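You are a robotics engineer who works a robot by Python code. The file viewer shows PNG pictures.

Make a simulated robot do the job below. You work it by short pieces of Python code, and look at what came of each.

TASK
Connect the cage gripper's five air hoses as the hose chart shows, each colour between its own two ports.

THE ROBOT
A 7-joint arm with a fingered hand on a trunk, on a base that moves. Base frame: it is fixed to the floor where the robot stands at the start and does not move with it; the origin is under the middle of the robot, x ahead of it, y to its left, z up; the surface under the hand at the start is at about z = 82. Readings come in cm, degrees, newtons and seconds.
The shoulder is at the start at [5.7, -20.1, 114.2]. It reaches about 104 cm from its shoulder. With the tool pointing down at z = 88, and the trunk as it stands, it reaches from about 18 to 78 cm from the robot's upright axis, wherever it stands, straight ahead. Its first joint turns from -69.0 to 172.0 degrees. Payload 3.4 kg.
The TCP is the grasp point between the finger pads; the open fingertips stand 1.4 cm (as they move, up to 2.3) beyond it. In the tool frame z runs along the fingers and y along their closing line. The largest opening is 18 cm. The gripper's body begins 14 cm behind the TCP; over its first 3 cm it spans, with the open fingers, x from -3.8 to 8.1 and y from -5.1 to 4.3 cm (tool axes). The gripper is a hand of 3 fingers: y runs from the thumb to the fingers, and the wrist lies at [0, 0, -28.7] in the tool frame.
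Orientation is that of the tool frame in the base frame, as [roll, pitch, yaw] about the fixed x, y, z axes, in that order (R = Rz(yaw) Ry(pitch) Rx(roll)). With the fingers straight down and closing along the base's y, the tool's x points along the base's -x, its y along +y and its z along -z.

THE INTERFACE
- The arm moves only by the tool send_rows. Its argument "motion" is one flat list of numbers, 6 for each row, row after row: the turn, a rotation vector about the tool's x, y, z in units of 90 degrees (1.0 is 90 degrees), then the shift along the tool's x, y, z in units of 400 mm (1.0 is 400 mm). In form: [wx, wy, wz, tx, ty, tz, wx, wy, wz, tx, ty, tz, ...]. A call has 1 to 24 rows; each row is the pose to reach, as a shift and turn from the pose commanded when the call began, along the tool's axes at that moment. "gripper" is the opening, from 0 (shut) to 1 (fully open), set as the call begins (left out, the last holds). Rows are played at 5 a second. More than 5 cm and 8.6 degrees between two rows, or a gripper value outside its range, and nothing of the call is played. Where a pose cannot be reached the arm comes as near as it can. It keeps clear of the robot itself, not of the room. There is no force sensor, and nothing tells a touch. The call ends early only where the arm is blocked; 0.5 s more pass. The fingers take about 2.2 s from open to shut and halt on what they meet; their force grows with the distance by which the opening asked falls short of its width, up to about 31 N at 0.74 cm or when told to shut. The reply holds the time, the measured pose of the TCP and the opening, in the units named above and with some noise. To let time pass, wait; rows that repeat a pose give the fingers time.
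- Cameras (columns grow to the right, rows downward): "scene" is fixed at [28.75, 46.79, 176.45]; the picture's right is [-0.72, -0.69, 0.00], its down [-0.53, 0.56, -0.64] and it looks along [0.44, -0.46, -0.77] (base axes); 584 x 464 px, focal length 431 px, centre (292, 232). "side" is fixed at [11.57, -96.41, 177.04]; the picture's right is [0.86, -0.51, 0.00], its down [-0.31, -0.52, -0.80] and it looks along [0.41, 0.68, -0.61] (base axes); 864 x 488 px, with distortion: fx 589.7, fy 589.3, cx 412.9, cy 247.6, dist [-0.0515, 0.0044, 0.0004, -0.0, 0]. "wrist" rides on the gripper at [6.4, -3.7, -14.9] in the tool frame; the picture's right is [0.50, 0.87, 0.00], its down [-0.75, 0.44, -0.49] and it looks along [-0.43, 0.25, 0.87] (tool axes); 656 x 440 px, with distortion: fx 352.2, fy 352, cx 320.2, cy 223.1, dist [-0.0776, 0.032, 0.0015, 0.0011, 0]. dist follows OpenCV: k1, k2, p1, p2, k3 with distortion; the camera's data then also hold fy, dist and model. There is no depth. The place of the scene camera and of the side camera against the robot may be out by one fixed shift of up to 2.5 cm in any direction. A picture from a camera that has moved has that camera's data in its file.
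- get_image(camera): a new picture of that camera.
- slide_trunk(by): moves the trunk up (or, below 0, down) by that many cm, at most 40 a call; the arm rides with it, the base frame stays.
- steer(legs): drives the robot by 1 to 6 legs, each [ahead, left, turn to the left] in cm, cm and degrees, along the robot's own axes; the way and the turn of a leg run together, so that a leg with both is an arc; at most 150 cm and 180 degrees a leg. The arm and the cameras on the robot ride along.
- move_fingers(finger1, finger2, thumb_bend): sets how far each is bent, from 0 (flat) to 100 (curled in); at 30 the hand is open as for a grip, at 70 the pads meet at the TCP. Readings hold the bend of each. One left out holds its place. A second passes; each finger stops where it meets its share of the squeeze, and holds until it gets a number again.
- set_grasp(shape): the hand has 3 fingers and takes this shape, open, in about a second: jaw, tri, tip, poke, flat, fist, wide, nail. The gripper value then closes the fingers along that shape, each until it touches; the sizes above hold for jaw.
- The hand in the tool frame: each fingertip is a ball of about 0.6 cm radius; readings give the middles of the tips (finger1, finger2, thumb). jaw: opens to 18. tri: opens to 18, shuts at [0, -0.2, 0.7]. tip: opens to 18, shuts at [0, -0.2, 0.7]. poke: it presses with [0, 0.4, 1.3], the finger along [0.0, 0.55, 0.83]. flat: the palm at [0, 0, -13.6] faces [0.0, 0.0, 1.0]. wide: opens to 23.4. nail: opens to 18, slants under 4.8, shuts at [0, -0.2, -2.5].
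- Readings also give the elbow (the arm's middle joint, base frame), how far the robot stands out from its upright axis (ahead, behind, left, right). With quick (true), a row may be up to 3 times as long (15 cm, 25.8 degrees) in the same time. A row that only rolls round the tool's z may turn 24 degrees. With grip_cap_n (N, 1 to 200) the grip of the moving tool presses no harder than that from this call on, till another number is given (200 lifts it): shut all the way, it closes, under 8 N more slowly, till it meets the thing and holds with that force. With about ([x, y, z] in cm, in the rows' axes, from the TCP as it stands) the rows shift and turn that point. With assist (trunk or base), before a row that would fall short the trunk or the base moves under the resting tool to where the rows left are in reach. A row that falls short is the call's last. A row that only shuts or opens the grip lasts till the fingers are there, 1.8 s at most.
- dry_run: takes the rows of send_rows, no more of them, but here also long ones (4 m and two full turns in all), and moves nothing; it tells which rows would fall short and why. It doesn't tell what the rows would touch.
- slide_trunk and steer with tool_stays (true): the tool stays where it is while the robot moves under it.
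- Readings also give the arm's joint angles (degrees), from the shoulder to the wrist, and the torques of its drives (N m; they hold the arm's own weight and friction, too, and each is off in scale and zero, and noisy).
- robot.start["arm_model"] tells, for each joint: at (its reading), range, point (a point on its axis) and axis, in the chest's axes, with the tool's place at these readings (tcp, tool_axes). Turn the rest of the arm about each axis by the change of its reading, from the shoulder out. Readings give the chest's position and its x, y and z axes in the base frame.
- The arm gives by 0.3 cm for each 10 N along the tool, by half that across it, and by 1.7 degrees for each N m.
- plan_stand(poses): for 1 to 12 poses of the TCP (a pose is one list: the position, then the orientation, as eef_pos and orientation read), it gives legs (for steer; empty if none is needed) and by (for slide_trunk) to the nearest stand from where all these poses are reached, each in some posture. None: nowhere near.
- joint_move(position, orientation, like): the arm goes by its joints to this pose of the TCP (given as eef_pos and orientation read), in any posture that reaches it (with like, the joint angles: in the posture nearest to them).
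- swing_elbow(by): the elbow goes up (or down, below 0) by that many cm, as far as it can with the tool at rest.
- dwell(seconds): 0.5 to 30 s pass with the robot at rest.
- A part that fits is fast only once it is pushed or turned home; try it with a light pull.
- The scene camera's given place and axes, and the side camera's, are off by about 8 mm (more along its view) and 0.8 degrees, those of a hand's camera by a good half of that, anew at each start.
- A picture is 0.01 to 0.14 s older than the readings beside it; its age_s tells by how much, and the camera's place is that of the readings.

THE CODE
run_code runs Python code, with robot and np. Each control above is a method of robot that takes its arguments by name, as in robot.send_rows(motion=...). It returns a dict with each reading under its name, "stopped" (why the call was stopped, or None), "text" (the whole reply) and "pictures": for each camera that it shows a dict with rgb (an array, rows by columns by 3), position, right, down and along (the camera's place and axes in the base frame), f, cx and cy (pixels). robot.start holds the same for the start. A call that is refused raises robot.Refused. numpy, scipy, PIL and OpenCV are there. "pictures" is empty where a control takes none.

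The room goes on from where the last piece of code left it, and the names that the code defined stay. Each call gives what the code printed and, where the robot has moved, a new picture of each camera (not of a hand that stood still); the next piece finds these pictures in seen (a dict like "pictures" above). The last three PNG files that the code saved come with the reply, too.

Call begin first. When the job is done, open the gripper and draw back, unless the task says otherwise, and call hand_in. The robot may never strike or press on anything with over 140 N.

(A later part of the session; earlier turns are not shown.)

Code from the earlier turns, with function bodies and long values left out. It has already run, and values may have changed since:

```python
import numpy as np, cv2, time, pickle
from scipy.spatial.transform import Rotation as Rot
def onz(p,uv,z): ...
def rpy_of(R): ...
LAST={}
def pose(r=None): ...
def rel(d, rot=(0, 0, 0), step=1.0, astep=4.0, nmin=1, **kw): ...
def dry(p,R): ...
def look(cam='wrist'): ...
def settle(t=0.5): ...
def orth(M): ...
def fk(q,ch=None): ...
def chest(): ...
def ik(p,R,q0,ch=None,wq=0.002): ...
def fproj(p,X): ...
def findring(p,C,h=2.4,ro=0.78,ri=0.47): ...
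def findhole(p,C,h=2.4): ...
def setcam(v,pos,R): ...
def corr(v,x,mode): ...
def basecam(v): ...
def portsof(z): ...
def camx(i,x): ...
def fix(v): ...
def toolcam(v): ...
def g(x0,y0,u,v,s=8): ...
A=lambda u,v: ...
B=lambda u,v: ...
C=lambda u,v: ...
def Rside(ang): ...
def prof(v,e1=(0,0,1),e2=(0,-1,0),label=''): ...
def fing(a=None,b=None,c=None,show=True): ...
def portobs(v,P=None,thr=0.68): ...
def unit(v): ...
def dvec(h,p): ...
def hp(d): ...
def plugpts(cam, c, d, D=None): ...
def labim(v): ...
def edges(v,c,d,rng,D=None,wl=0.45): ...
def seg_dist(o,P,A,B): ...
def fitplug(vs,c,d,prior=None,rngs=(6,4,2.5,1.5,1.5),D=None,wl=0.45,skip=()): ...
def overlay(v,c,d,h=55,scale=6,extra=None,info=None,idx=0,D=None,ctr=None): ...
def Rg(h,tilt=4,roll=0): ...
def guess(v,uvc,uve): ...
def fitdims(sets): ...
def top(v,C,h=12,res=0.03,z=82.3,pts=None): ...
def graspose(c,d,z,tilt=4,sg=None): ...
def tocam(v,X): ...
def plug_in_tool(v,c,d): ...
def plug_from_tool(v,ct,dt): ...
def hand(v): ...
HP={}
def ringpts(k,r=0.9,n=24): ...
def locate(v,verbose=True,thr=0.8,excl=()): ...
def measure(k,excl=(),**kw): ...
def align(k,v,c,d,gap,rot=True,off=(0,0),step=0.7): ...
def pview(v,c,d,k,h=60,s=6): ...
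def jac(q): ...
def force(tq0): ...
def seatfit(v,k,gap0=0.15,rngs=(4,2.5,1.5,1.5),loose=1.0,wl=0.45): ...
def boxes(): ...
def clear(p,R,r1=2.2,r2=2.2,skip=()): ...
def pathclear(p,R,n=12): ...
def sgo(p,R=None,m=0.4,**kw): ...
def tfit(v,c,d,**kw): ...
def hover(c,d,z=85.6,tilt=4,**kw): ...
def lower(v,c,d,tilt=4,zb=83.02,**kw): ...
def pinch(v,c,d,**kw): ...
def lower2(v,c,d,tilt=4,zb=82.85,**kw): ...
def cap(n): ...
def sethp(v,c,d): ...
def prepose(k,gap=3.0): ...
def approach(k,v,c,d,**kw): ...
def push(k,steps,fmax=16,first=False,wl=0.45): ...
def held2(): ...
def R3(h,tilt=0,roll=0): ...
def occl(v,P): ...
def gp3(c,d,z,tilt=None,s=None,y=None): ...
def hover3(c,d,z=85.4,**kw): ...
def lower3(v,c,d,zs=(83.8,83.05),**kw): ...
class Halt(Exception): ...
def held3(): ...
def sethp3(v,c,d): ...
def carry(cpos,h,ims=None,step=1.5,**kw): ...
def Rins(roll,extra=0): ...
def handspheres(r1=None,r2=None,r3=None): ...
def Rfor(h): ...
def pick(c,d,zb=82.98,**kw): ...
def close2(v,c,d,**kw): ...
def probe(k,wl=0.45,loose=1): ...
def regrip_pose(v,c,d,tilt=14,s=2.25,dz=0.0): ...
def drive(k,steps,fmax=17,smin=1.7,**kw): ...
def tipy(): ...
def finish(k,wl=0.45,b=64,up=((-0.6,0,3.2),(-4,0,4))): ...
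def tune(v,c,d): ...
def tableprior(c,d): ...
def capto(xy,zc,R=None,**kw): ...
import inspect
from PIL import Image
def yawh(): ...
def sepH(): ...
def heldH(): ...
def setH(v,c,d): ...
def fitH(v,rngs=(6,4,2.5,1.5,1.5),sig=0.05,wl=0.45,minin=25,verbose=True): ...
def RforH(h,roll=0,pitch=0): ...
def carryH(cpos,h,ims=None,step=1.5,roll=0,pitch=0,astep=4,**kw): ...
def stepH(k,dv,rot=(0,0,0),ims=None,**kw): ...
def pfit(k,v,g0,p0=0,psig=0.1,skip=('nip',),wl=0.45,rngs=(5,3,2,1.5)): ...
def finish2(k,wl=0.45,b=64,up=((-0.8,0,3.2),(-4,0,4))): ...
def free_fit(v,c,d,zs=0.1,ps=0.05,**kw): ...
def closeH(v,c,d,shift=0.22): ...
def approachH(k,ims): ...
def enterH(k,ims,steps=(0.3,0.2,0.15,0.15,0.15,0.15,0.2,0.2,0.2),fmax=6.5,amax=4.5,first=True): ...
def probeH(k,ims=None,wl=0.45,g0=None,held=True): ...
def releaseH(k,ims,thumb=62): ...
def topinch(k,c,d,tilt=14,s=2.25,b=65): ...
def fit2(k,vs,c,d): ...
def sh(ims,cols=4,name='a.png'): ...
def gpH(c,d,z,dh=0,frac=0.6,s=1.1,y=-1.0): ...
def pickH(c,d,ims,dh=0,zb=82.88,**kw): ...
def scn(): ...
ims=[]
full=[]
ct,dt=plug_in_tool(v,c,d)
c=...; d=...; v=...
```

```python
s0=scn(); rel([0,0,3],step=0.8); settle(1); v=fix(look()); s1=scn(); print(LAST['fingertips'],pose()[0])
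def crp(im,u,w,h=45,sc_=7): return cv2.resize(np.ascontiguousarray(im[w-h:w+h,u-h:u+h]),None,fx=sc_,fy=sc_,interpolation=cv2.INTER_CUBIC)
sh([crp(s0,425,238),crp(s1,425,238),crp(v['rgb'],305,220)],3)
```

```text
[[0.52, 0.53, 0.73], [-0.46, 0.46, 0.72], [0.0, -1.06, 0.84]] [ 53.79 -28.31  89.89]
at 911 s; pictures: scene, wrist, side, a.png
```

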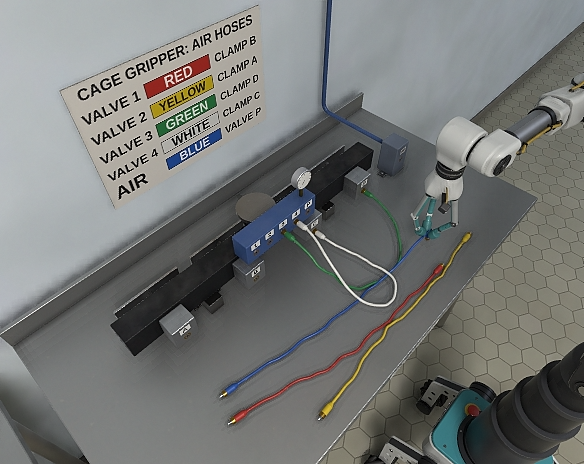

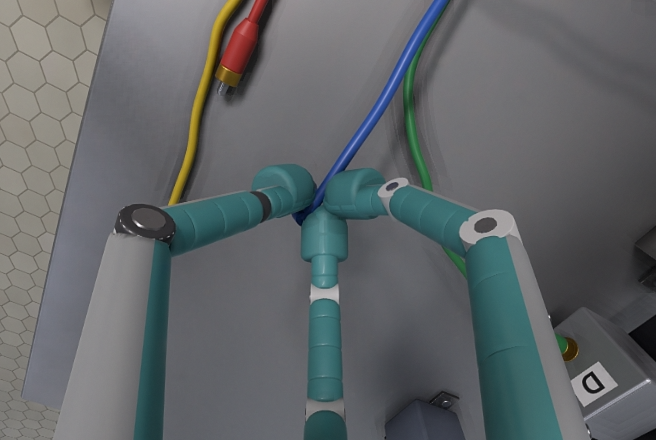

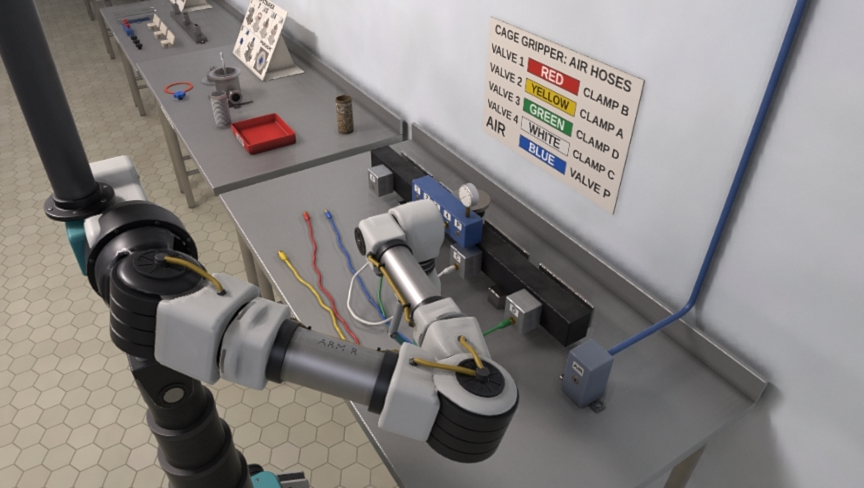

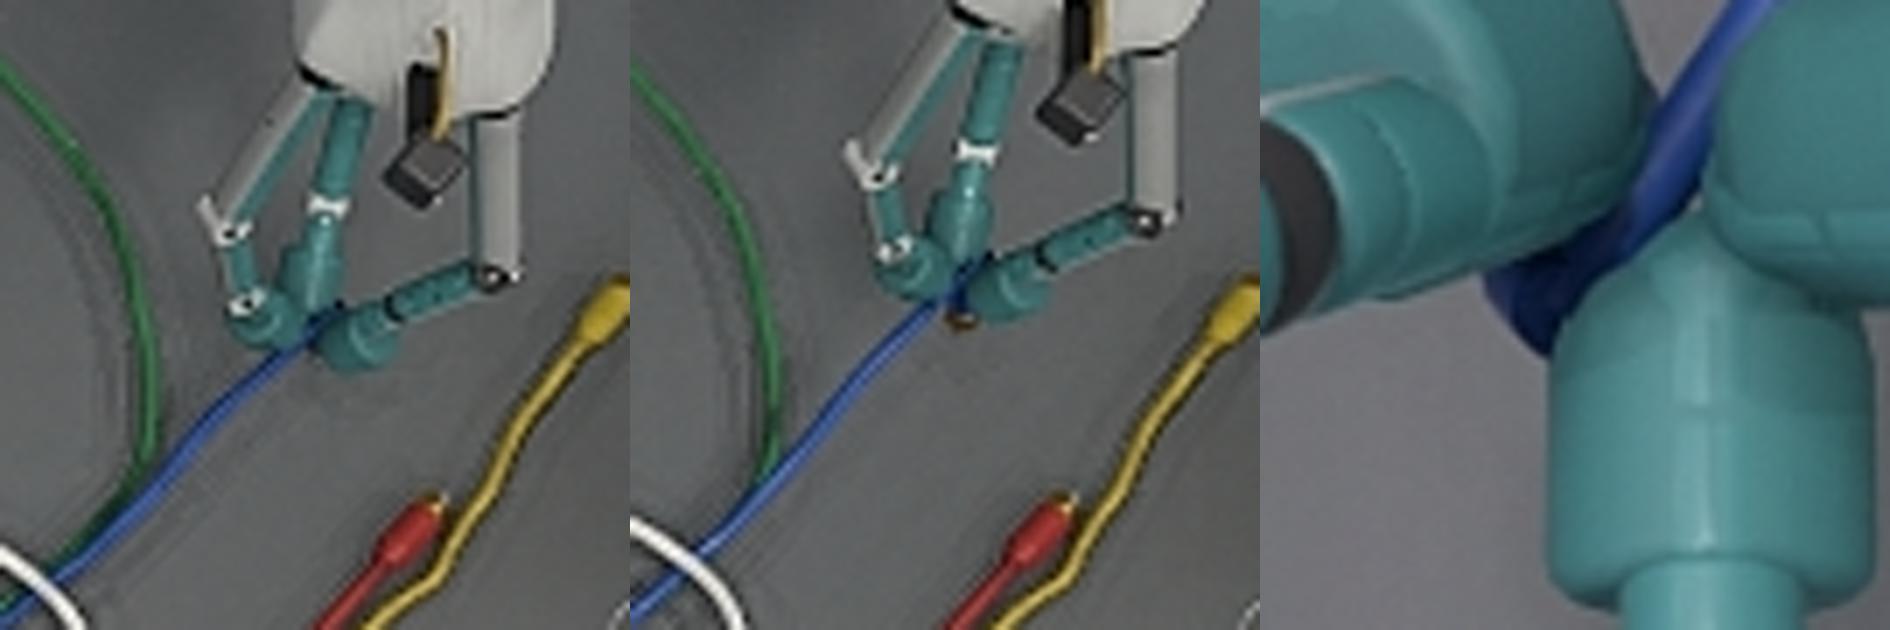

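```python
full=[]
for dv in ([0,-10,-0.5],[0,-10,0],[0,-10,0],[0,-8,2]):
    t,R=pose()
    if not sgo(t+dv,R,step=1.5): break
    settle(); full.append(scn()); print(pose()[0],'sep %.2f'%sepH(),LAST['joint torques'][:4])
    if not heldH(): break
sh(full,2)
```

```text
[ 53.56 -38.49  89.51] sep 1.56 [14.75, 3.03, 8.52, 1.89]
[ 53.73 -48.28  89.52] sep 1.56 [12.53, 4.32, 8.74, 1.53]
[ 53.56 -58.45  89.53] sep 1.56 [11.24, 5.36, 9.13, 0.87]
[ 53.64 -66.27  91.48] sep 1.56 [10.4, 5.85, 9.58, 0.36]
at 924 s; pictures: scene, wrist, side, a.png
```

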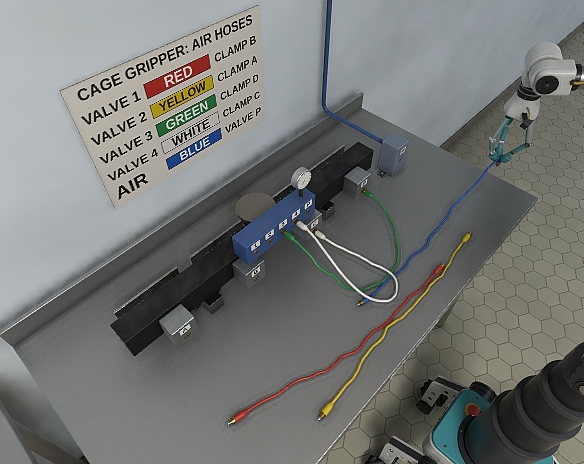

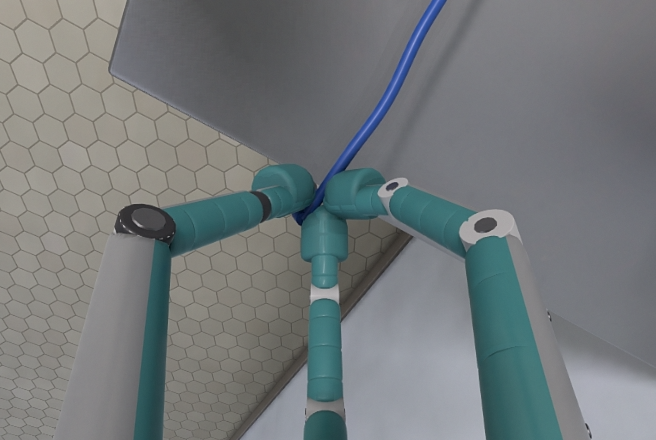

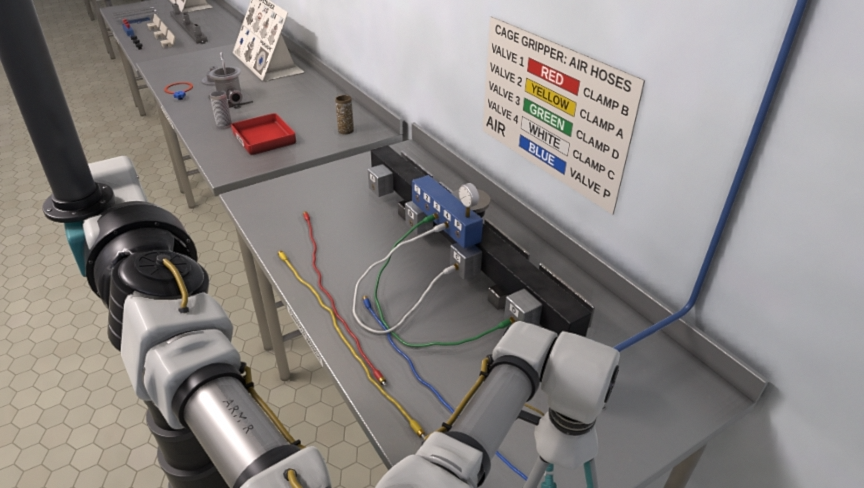

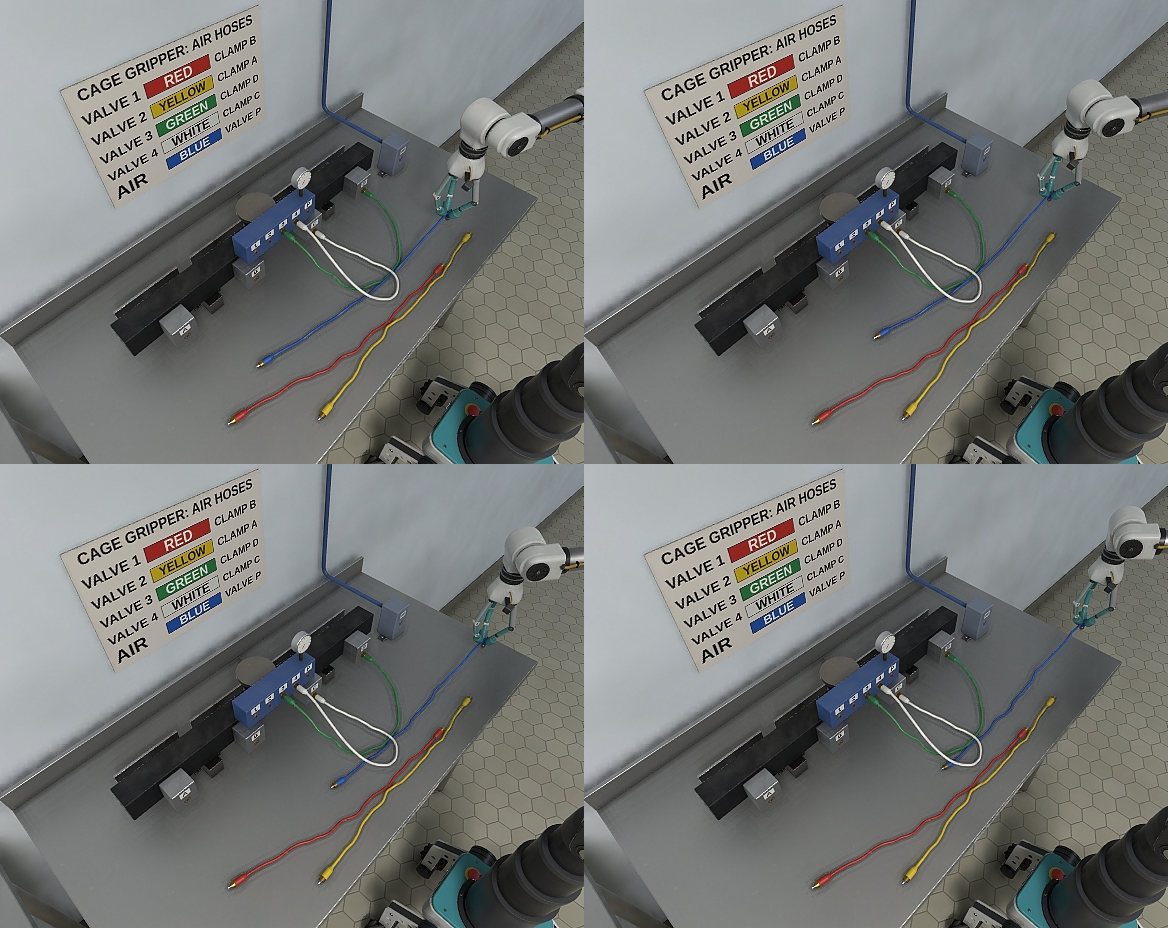

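```python
full=[]
for dv,tl in (([2,-7,5],12),([2,-4,8],25),([3,-1,7],35)):
    t,R=pose()
    if not sgo(t+dv,R3(-88,tl),step=1.5): break
    settle(); full.append(scn()); print(pose()[0],'sep %.2f'%sepH(),LAST['joint torques'][:4],LAST['joint angles'])
    if not heldH(): break
sh(full,2)
```

```text
[ 55.66 -73.28  96.59] sep 1.56 [11.15, 5.53, 9.7, 0.49] [73.9, 84.6, -77.2, 110.5, 75.6, -91.7, 24.3]
[ 57.59 -77.37 104.5 ] sep 1.56 [12.7, 3.98, 9.76, 0.29] [77.7, 81.3, -73.7, 109.5, 65.7, -103.8, 22.2]
[ 60.57 -78.42 111.58] sep 1.56 [13.98, 2.17, 9.59, 0.47] [84.4, 75.3, -75.5, 106.6, 57.4, -112.6, 19.9]
at 932 s; pictures: scene, wrist, side, a.png
```

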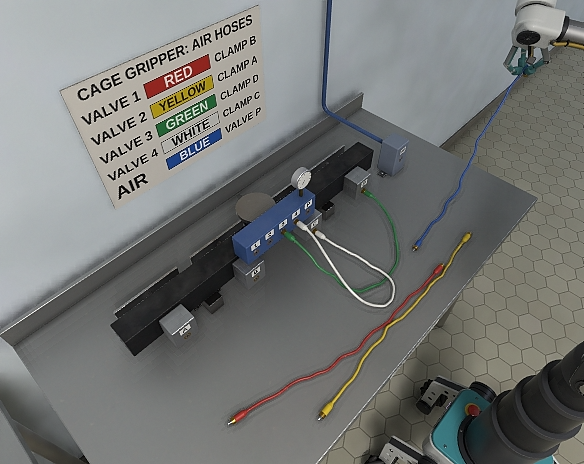

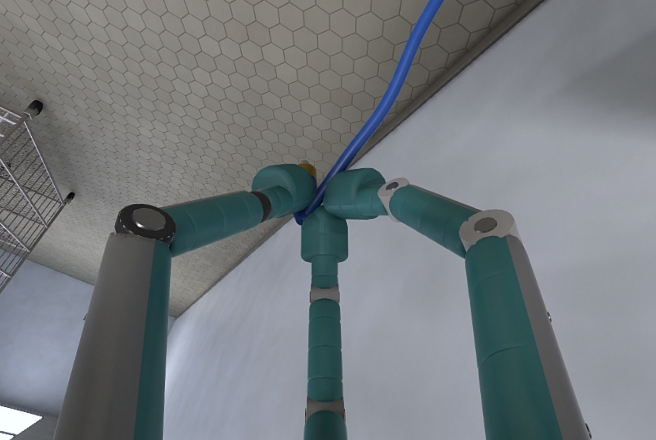

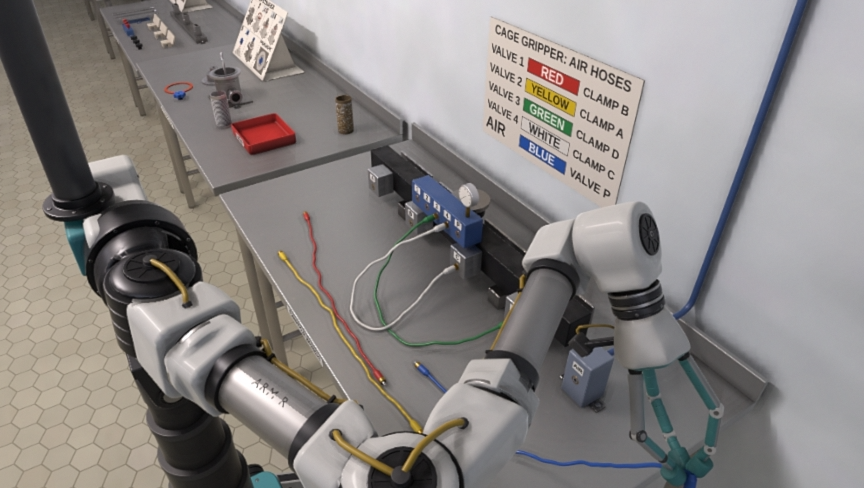

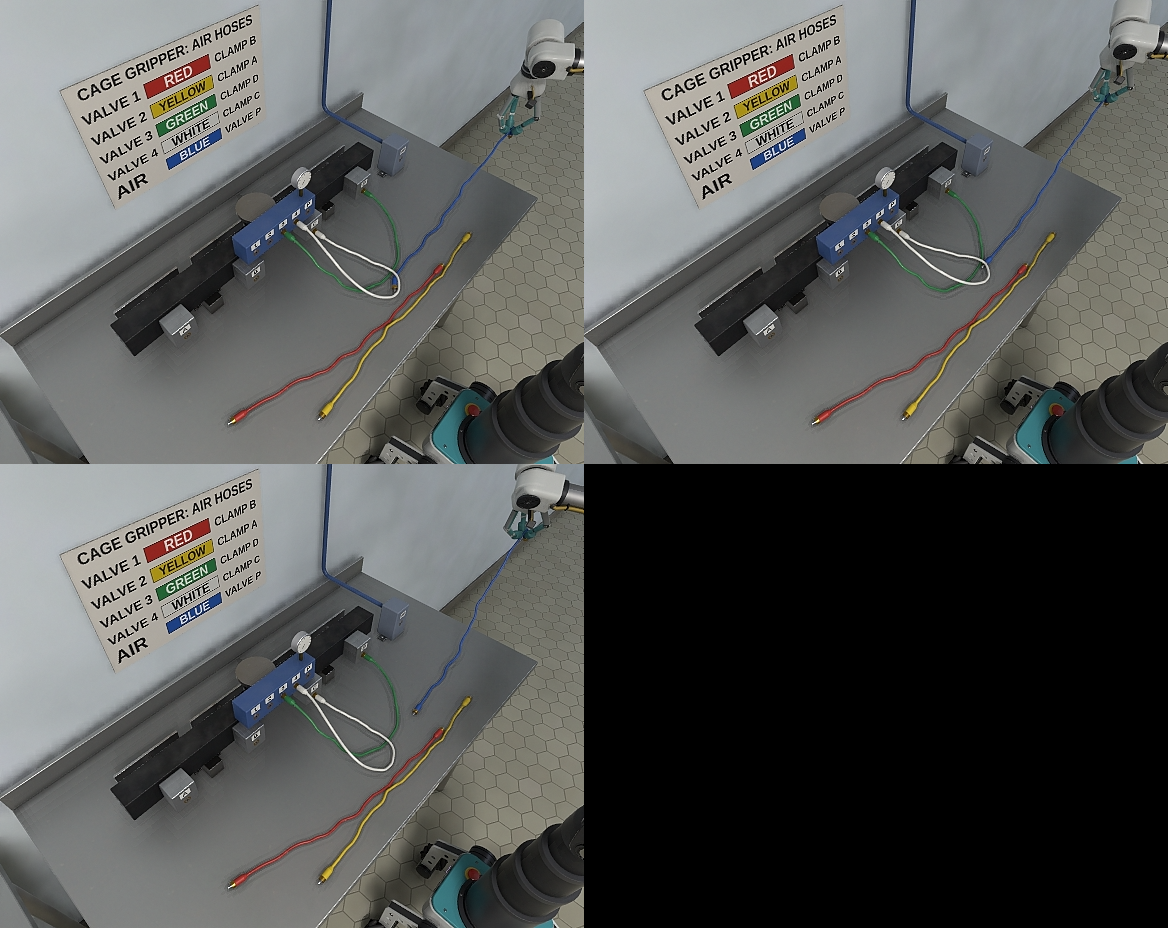

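```python
ims=[]; full=[]
v=fix(look()); ims.append(crp(v['rgb'],305,215,60,5))
for p,h,tl in (([63,-72,104],-75,10),([65,-66,97],-55,-10),([66,-63,94],-40,-25)):
    if not sgo(p,R3(h,tl),step=1.5): break
    settle(1); full.append(scn()); v=fix(look()); ims.append(crp(v['rgb'],305,215,60,5)); print(pose()[0],'sep %.2f'%sepH(),LAST['joint angles'])
    if not heldH(): break
sh(full,2); sh(ims,4,'b.png')
```

```text
[ 62.96 -71.9  104.08] sep 0.83 [83.1, 75.3, -74.4, 99.5, 78.9, -99.2, 7.4]
at 936 s; pictures: scene, wrist, side, a.png, b.png
```

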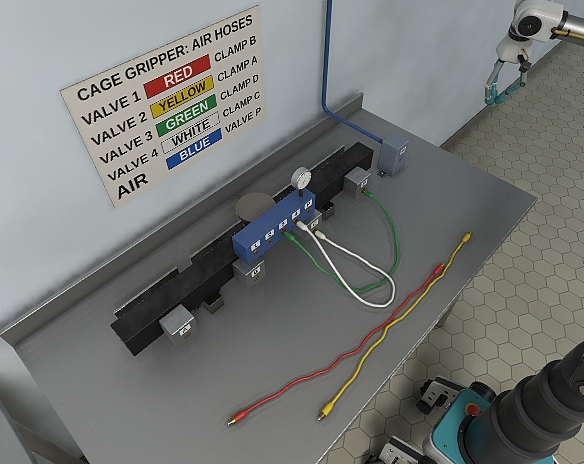

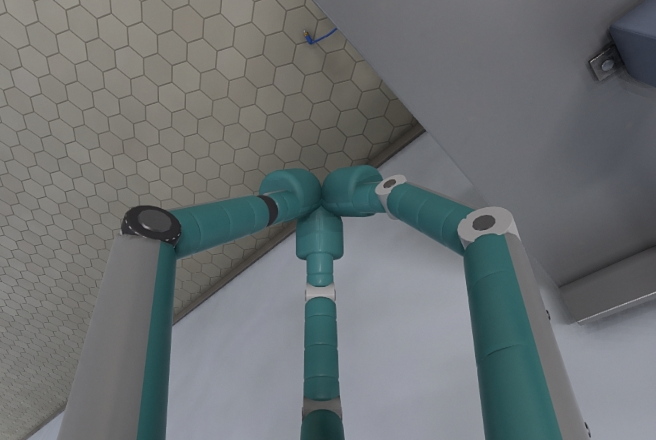

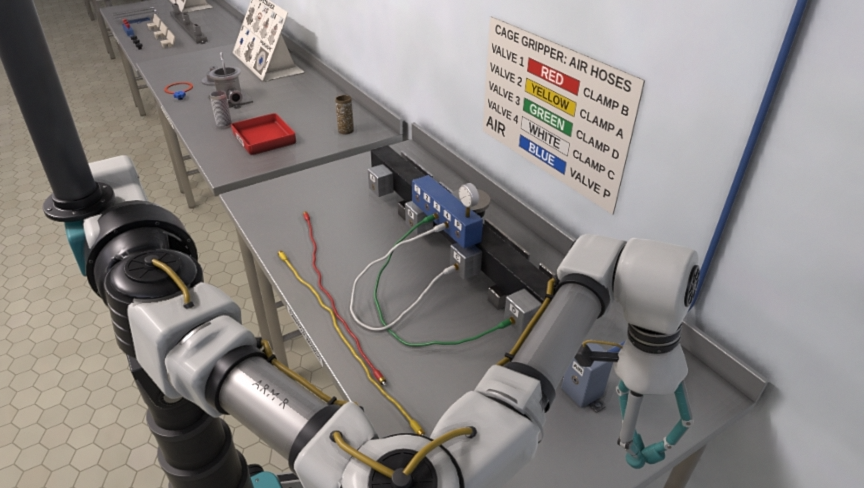

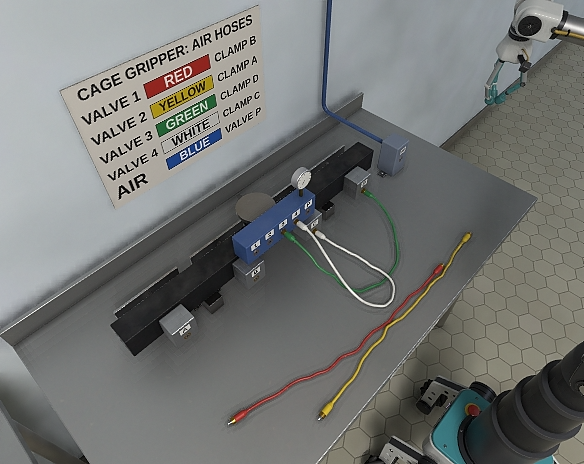

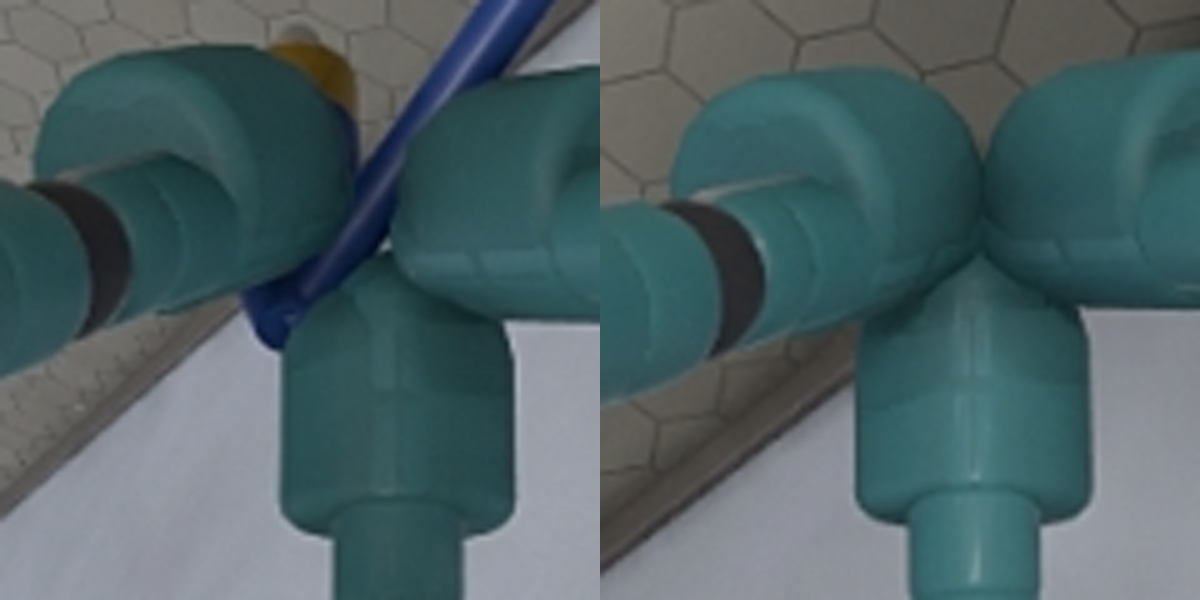

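```python
print(LAST['trunk travel left (down, up)'],LAST['robot x, y, heading'],LAST['stands out'],LAST['elbow'])
v=fix(look()); print(np.round(onz(v,(308,36),0.6),1),np.round(onz(v,(335,30),0.3),1))
fing(45,45,45)
print(sgo([52,-86,100],R3(-90,-10),step=2.5)); settle(); v=fix(look())
Image.fromarray(v['rgb']).resize((1312,880)).save('w.png')
print(robot.start['arm_model'])
```

```text
[-38.0, 16.2] [9.71, -15.08, 0.0] [57.6, 28.4, 27.0, 64.4] [25.2, -71.74, 126.77]
[ 62.1 -87.6   0.6] [ 66.7 -80.6   0.3]
(45, 45, 45) [[5.37, 3.02, 0.7], [-5.41, 3.13, 0.83], [-0.05, -6.37, 0.87]] [45.0, 45.0, 44.0] None
True
{'at': [8.79, 146.91, 18.89, 104.71, -30.65, 89.09, 113.75], 'range': [[-66.0, 170.0], [-23.0, 147.0], [-147.0, 147.0], [2.0, 144.0], [-164.0, 164.0], [-115.0, 115.0], [-172.0, 172.0]], 'point': [[1.74, -12.12, 0.09], [1.73, -19.62, 0.12], [0.23, -25.88, 9.7], [-0.36, -39.61, 33.08], [10.33, -36.52, 37.05], [29.69, -20.76, 39.05], [30.4, -20.8, 33.6]], 'axis': [[-0.0005, -1.0, 0.0042], [-0.9879, -0.0001, -0.1549], [-0.1301, -0.5424, 0.83], [-0.3994, 0.7949, 0.4568], [0.9108, 0.4009, 0.0988], [-0.3969, 0.916, -0.0578], [0.1281, -0.007, -0.9917]], 'slides': [False, False, False, False, False, False, False], 'tcp': [33.37, -20.96, 10.57], 'tool_axes': [[-0.9918, 0.0018, -0.1281], [0.0027, 1.0, -0.0067], [0.1281, -0.007, -0.9917]]}
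at 940 s; pictures: scene, wrist, side, w.png
```

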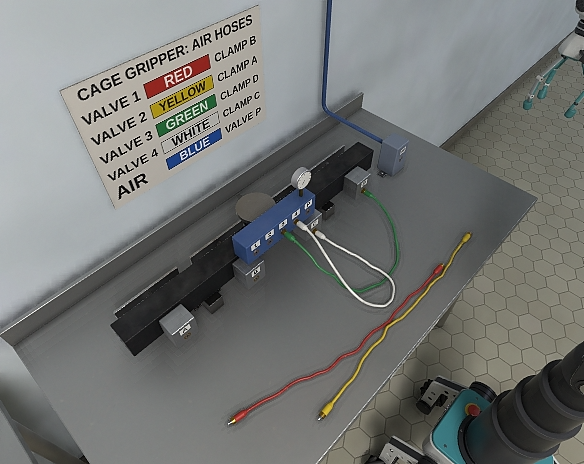

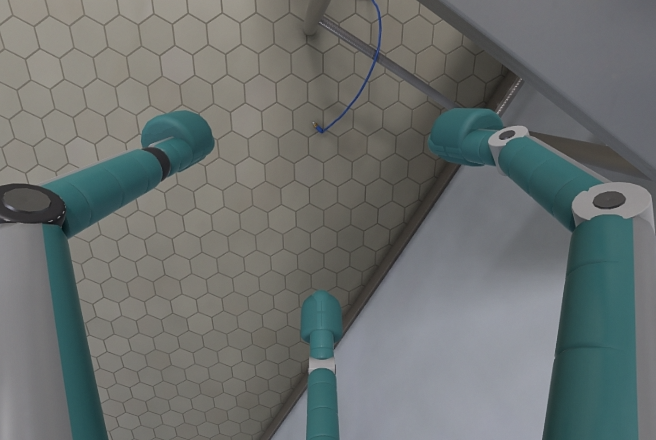

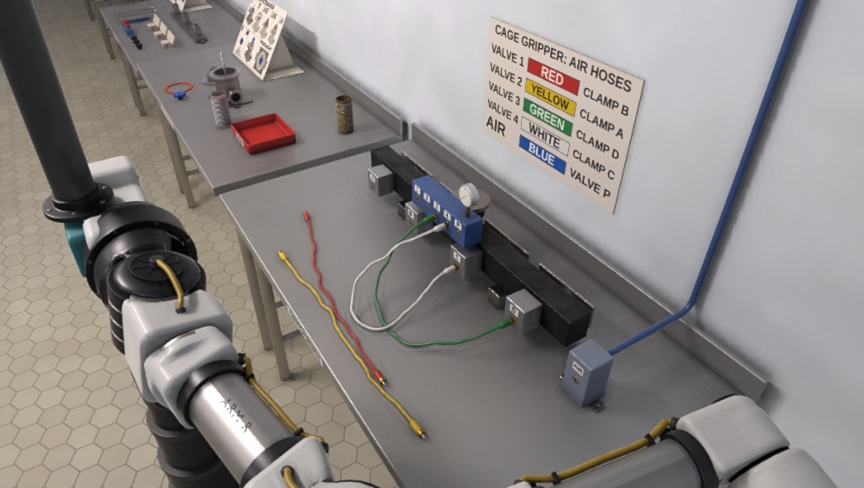

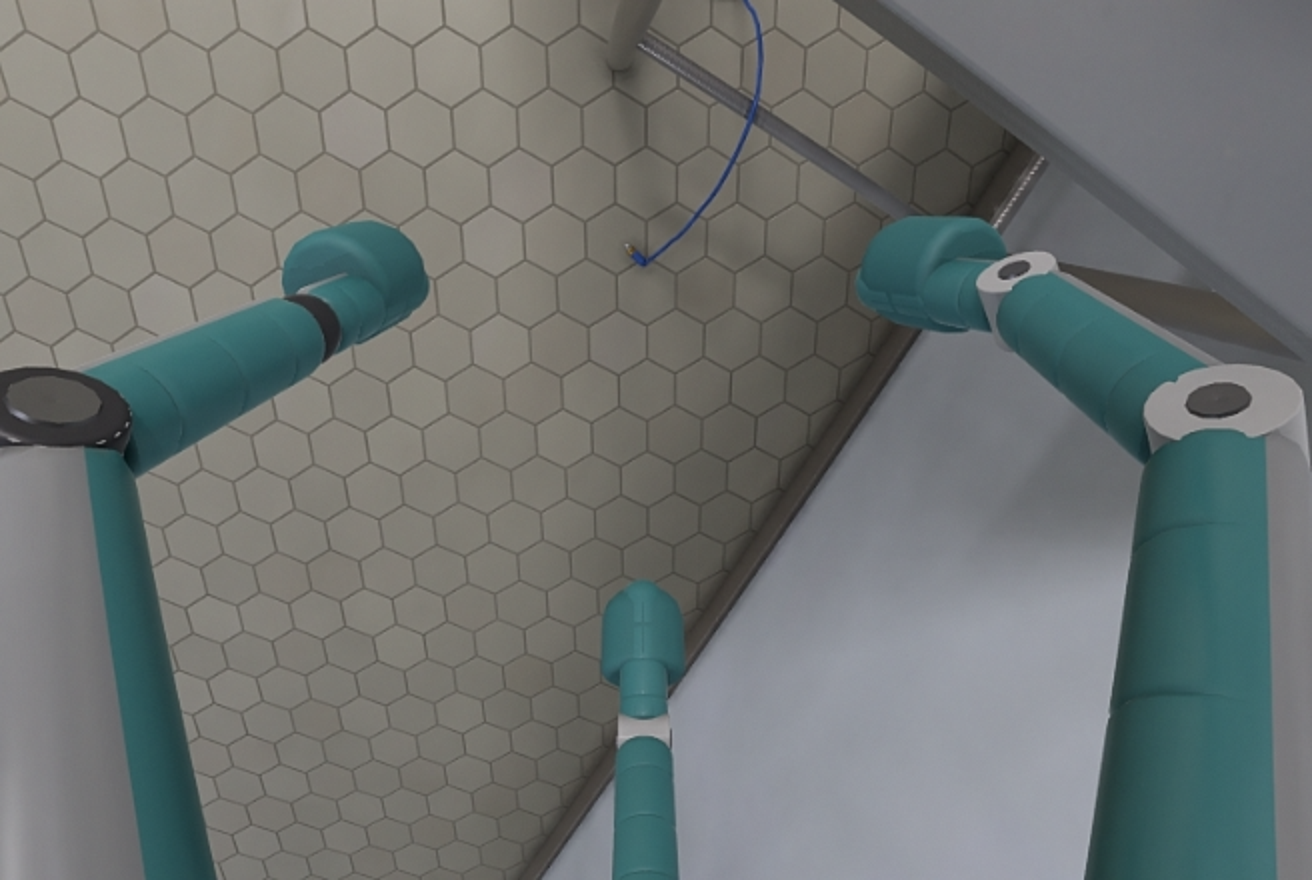

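```python
vF1=v
print('leg foot',np.round(onz(v,(310,32),0),1),'plug',np.round(onz(v,(314,123),0.7),1),np.round(onz(v,(323,132),0.7),1),'wall',np.round(onz(v,(340,335),0),1),np.round(onz(v,(270,425),0),1))
views=[]
for p,R in (([45,-92,100],R3(90,-5)),):
    print(dry(p,R))
def Rlook(dirv,up_hint):
    # tool orientation whose wrist camera looks along dirv
    a=unit(np.array(dirv,float)); dn=-np.array(up_hint,float); dn=unit(dn-a*(dn@a)); r=np.cross(dn,a)
    Ct=np.array([[0.50,0.87,0.00],[-0.75,0.44,-0.49],[-0.43,0.25,0.87]]).T
    return orth(np.stack([r,dn,a],1)@np.linalg.inv(Ct))
for p,dv,up in (([48,-100,100],[0.1,0.35,-1],[0.5,-0.8,0]),([48,-100,100],[0.1,0.35,-1],[-0.5,0.8,0]),([48,-100,100],[-0.7,-0.2,-1],[0.5,0.8,0]),([48,-100,100],[-0.7,-0.2,-1],[-0.8,0.5,0])):
    R=Rlook(dv,up); print(rpy_of(R),dry(p,R).split('\n')[0])
```

```text
leg foot [ 46.6 -64.7   0. ] plug [ 60.5 -87.3   0.7] [ 64.4 -88.4   0.7] wall [ 110.6 -155.3    0. ] [ 107.6 -213.7    0. ]
every row is in reach
fingertips at the last pose, as now bent (base frame): [[42.0, -97.4, 99.7], [42.0, -86.7, 98.7], [51.4, -92.0, 99.2]]
[-158.699   -5.99   -91.427] every row is in reach
[-171.72   -44.334   94.454] would fall short: row 1 (row 1: the arm is stretched; short by 10.3 cm and 26.0 degrees; no clear posture reaches the last pose from here; it does with the base 0.0 cm ahead and -30.0 to the left; with assist the robot looks for a place from which the rows are in reach)
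[-155.588    9.778   29.152] would fall short: row 1 (row 1: the arm is stretched; short by 7.6 cm and 36.0 degrees; no clear posture reaches the last pose from here; it does with the base 0.0 cm ahead and -20.0 to the left; with assist the robot looks for a place from which the rows are in reach)
[-124.918  -21.574   92.194] would fall short: row 1 (row 1: the arm is stretched; short by 10.6 cm and 42.0 degrees; no clear posture reaches the last pose from here; it does with the base 14.1 cm ahead and -14.1 to the left and the trunk moved by -15.0; with assist the robot looks for a place from which the rows are in reach)
at 940 s; pictures: scene, wrist, side
```

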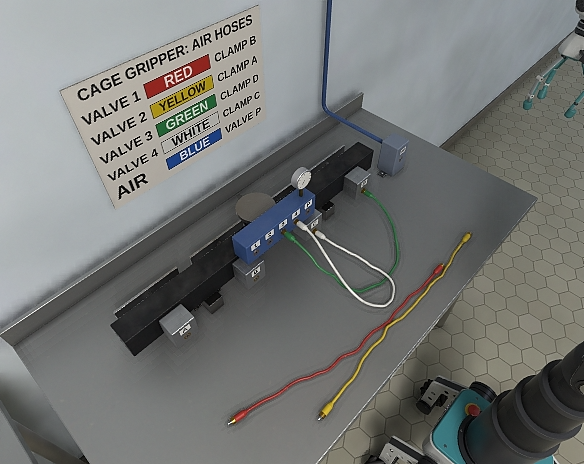

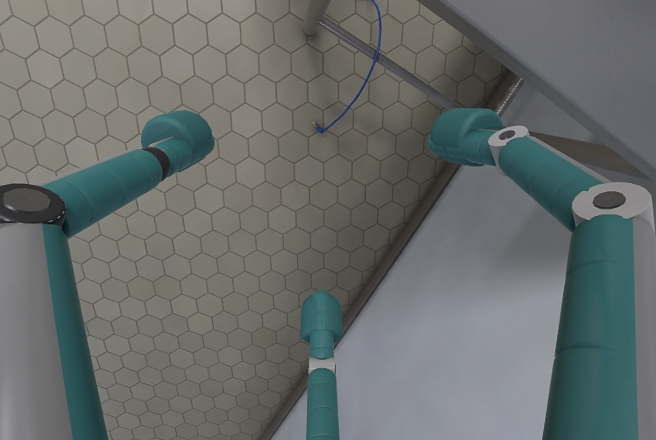

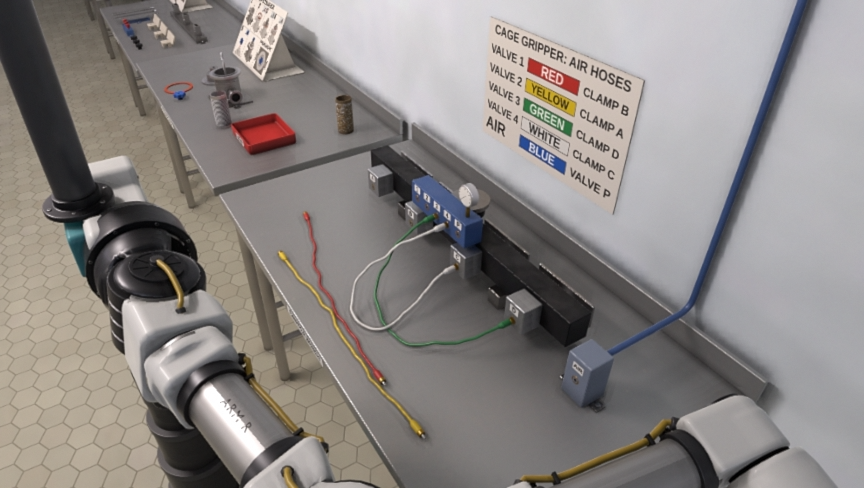

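```python
full=[]
for h,tl in ((-150,0),(-200,10)):
    print(sgo([45,-88,102],R3(h,tl),step=2.5,astep=8)); settle(); v=fix(look()); full.append(v['rgb']); print(LAST['joint angles'])
    print([np.round(onz(v,uv,0)[:2]).tolist() for uv in ((0,0),(655,0),(328,100),(328,300))])
sh(full,2)
```

```text
True
[73.8, 98.1, -69.1, 91.6, 92.3, -93.4, 54.0]
[[-27.0, -28.0], [138.0, -123.0], [41.0, -101.0], [0.0, -174.0]]
True
[72.4, 89.6, -65.0, 81.0, 90.4, -105.9, 101.5]
[[26.0, 18.0], [59.0, -169.0], [14.0, -88.0], [-86.0, -106.0]]
at 945 s; pictures: scene, wrist, side, a.png
```

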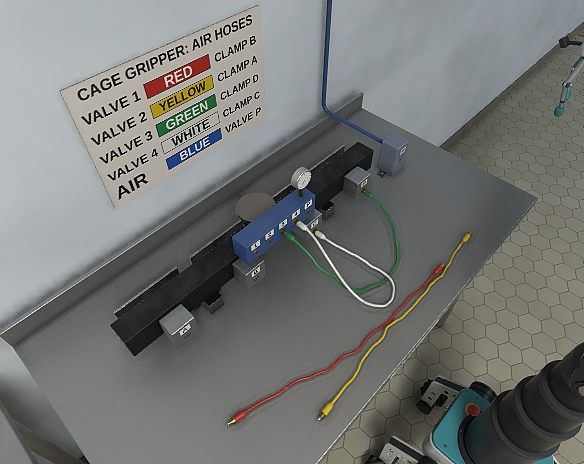

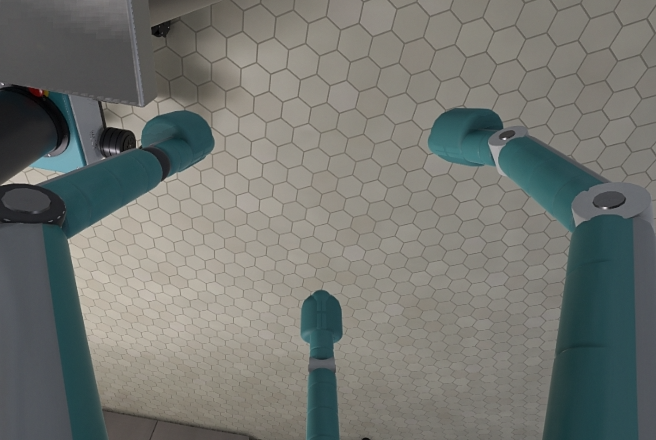

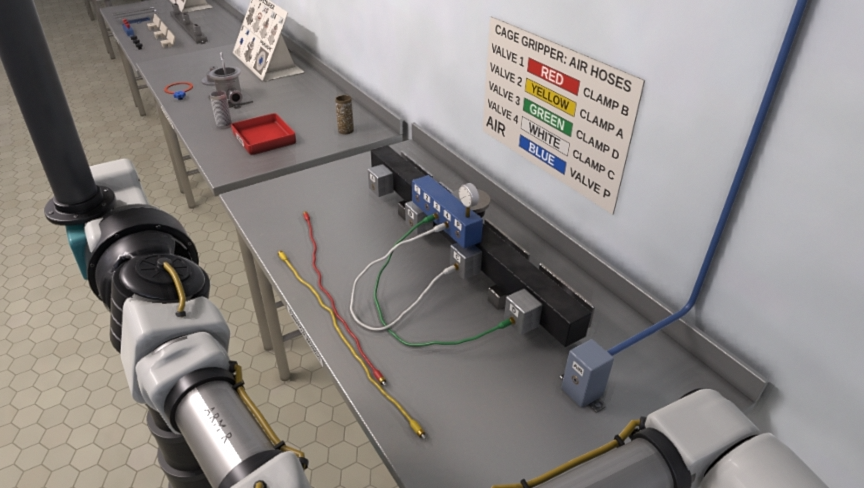

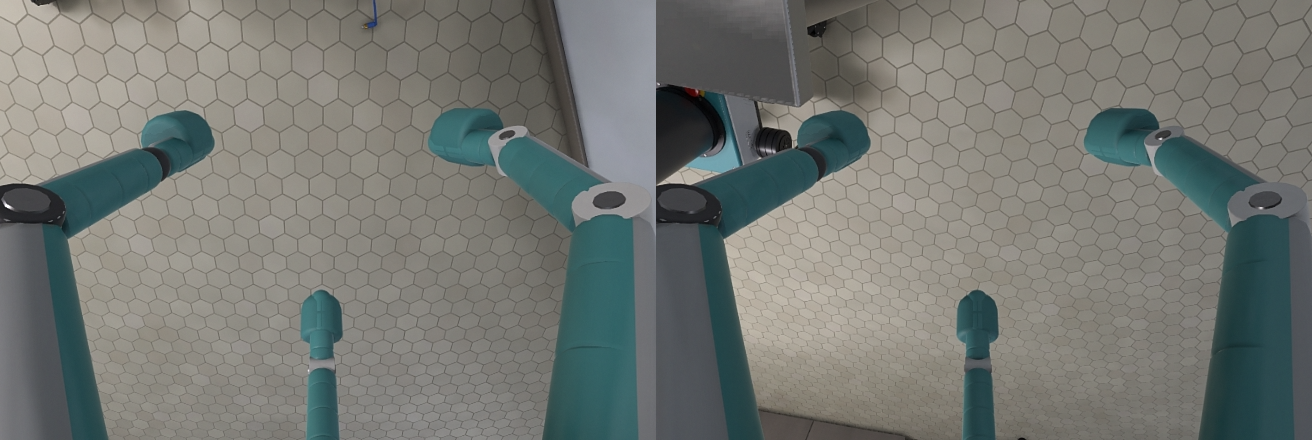

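```python
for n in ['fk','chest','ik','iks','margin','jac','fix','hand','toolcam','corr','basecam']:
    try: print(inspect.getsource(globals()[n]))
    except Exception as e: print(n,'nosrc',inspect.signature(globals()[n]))
for h in (165,-15):
    R=R3(h,0); print(h,robot.plan_stand(poses=[[62.5,-88,1.5]+list(rpy_of(R)),[62.5,-90,30]+list(rpy_of(R))])['text'])
```

```text
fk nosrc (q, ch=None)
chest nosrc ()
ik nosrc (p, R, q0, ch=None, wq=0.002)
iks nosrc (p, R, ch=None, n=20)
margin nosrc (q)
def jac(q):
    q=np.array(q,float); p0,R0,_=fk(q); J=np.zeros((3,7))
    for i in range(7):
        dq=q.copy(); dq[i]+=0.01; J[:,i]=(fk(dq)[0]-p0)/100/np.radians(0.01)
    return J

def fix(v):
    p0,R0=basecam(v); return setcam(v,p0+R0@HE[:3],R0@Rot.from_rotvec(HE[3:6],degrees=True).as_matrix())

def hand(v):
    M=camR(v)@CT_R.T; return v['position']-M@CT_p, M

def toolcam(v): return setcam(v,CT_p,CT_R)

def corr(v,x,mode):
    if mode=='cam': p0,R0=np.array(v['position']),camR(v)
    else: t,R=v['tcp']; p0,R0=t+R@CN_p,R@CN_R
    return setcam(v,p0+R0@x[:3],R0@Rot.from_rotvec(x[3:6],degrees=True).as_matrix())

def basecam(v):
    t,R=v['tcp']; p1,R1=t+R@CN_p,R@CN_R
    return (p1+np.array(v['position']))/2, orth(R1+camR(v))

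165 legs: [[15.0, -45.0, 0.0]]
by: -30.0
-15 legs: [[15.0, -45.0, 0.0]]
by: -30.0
at 945 s; pictures: scene, wrist, side
```

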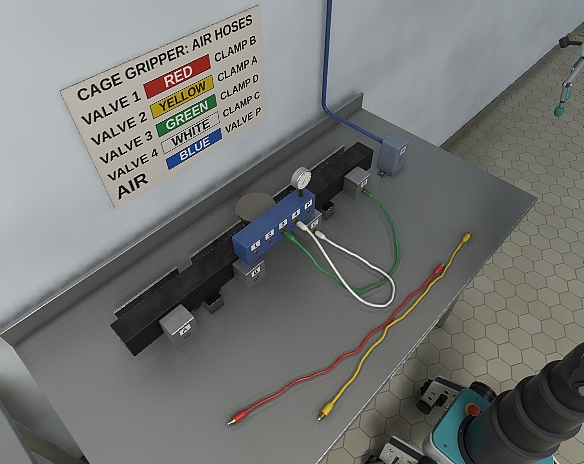

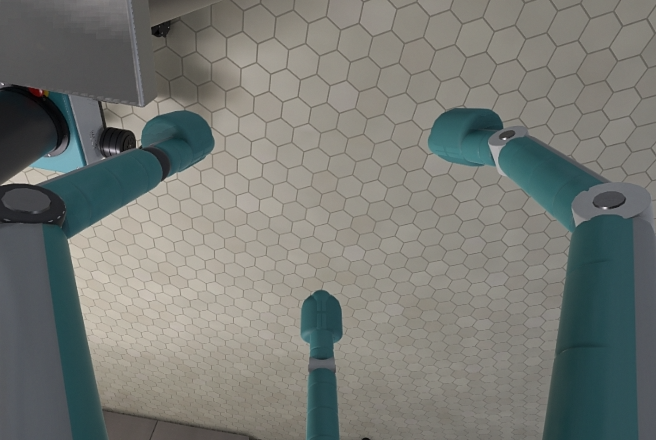

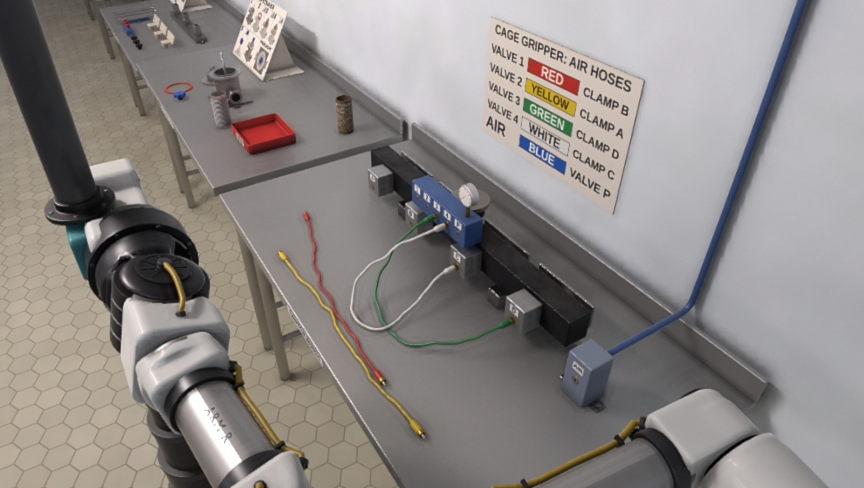

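```python
print(chest()); q0=np.array(LAST['joint angles']); r=fk(q0); print(r); print(ik(*pose(),q0))
```

```text
(array([ 10.85, -16.09, 127.21]), array([[ 1.   , -0.   ,  0.024],
       [ 0.   ,  1.   , -0.007],
       [-0.024,  0.007,  1.   ]]))
(array([ 44.723, -87.72 , 102.467]), array([[ 0.926, -0.34 , -0.166],
       [-0.336, -0.941,  0.053],
       [-0.174,  0.006, -0.985]]), array([[ 12.595, -28.209, 127.171],
       [ 12.593, -35.709, 127.143],
       [ 12.668, -47.251, 127.085],
       [ 16.036, -74.16 , 127.29 ],
       [ 26.73 , -79.056, 128.408],
       [ 49.484, -89.253, 130.746],
       [ 48.569, -88.955, 125.335]]))
(array([  72.101,   88.963,  -65.288,   79.7  ,   90.327, -105.406,  100.801]), np.float64(3.0197678936745768e-05))
at 945 s; pictures: none, as the robot has not moved
```

```python
from scipy.spatial.transform import Slerp
OBS={'top':([38,-70.5,76],[110,63,82]),'leg':([44,-67.5,0],[49.5,-62,78]),'bar':([46,-67,10],[104,-62,24]),'leg2':([98,-67.5,0],[104,-62,78]),'wall':([106,-300,0],[130,300,300])}
def armclear(q,ch,base=None):
    p,R,P=fk(q,ch); pts=[]; chain=[P[1],P[2],P[3],P[4],P[5],p-R[:,2]*16]
    for a,b in zip(chain[:-1],chain[1:]):
        for f in np.linspace(0,1,6): pts.append((a*(1-f)+b*f,7.0))
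    pts+=[(p-R[:,2]*7,8.0),(p+R@np.array([7,-4.1,-16]),3)]
    C=np.array([a for a,_ in pts]); r=np.array([a for _,a in pts]); out=[]
    for k_,(lo,hi) in OBS.items():
        dd=np.linalg.norm(np.maximum(np.maximum(np.array(lo)-C,C-np.array(hi)),0),axis=1)-r; out.append((round(float(dd.min()),1),k_))
    if base is not None:
        Rb=Rot.from_euler('z',base[2],degrees=True).as_matrix(); Cb=(C-[base[0],base[1],0])@Rb
        dd=np.linalg.norm(np.maximum(np.maximum(np.array([-28,-27,0])-Cb,Cb-np.array([28,27,25])),0),axis=1)-r; out.append((round(float(dd.min()),1),'base'))
    return sorted(out)[:2]
def simpath(q,ch,p1,R1,base=None,n=12):
    p0,R0,_=fk(q,ch); sl=Slerp([0,1],Rot.from_matrix([R0,R1])); worst=(99,); emax=0
    for f in np.linspace(0,1,n+1)[1:]:
        q,e=ik(p0*(1-f)+np.array(p1)*f,sl(f).as_matrix(),q,ch); emax=max(emax,e); worst=min(worst,armclear(q,ch,base)[0])
    return q,worst,emax
ch0=chest(); bx=np.array(LAST['robot x, y, heading'])
def chat(b,dz=0):
    Rb=Rot.from_euler('z',b[2],degrees=True).as_matrix(); return (np.array([b[0],b[1],0])+Rb@(ch0[0]-[bx[0],bx[1],0])+[0,0,dz],Rb@ch0[1])
qs,w,e=simpath(q0,ch0,[48,-62,104],R3(-150,0)); print('compact',np.round(qs),w,e)
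for b in ((14,-88,35),(14,-95,60),(15,-98,90),(20,-105,60)):
    print(b)
    q,w,e=simpath(qs,chat(b),[63,-98,100],R3(-195,0),b); print('  ',np.round(q),w,'%.3f'%e,np.round(fk(q,chat(b))[2][3]))
    print('  ',armclear(q,chat(b,-38),b))
    q,w,e=simpath(q,chat(b,-38),[63,-92,30],R3(-195,0),b); print('  ',np.round(q),w,'%.3f'%e,np.round(fk(q,chat(b,-38))[2][3]))
    q,w,e=simpath(q,chat(b,-38),[62.5,-88,1.5],R3(-195,0),b); print('  ',np.round(q),w,'%.3f'%e,np.round(fk(q,chat(b,-38))[2][3]))
```

```text
compact [ 74.  93. -64. 128.  96. -97.  95.] (20.4, 'top') 0.00011765307506455835
(14, -88, 35)
   [-10. 147. -11. 141. 123. -34. 172.] (26.5, 'wall') 1.191 [  48. -115.  158.]
   [(20.7, 'top'), (26.0, 'leg')]
   [-66. 147.   1. 116. 118.  -8. 172.] (13.6, 'base') 7.977 [  66. -103.   99.]
   [-66. 131.  -0. 116. 101.  -6. 172.] (12.6, 'base') 33.885 [  65. -113.   96.]
(14, -95, 60)
   [  6. 147. -39. 144. 127. -34. 172.] (24.8, 'top') 3.153 [  53. -114.  158.]
   [(20.1, 'top'), (26.2, 'leg')]
   [-66. 145. -12. 123. 164.  12. 144.] (10.1, 'top') 4.959 [ 68. -88.  98.]
   [-66.  94.  -4. 110. 164.   9.  96.] (12.7, 'top') 29.105 [  68. -119.   87.]
(15, -98, 90)
   [ -1. 147. -83. 144. 164.  -7. 127.] (19.7, 'top') 7.061 [ 59. -94. 158.]
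   [(18.7, 'top'), (23.9, 'leg')]
   [-66. 116. -26. 126. 164.  27. 143.] (2.2, 'top') 1.164 [ 71. -80.  92.]
   [  42.   43. -147.   72.  164.   16.  158.] (3.1, 'top') 6.741 [ 61. -78.  65.]
(20, -105, 60)
   [ -3. 147. -22. 144. 140. -32. 172.] (19.6, 'wall') 6.410 [  61. -119.  158.]
   [(21.6, 'top'), (27.0, 'wall')]
   [-66. 147.  -3. 122. 164.   9. 149.] (10.6, 'base') 8.434 [ 73. -97.  99.]
   [-66. 128.  -2. 117. 164.   6. 131.] (10.7, 'base') 33.699 [  77. -108.   95.]
at 945 s; pictures: none, as the robot has not moved
```

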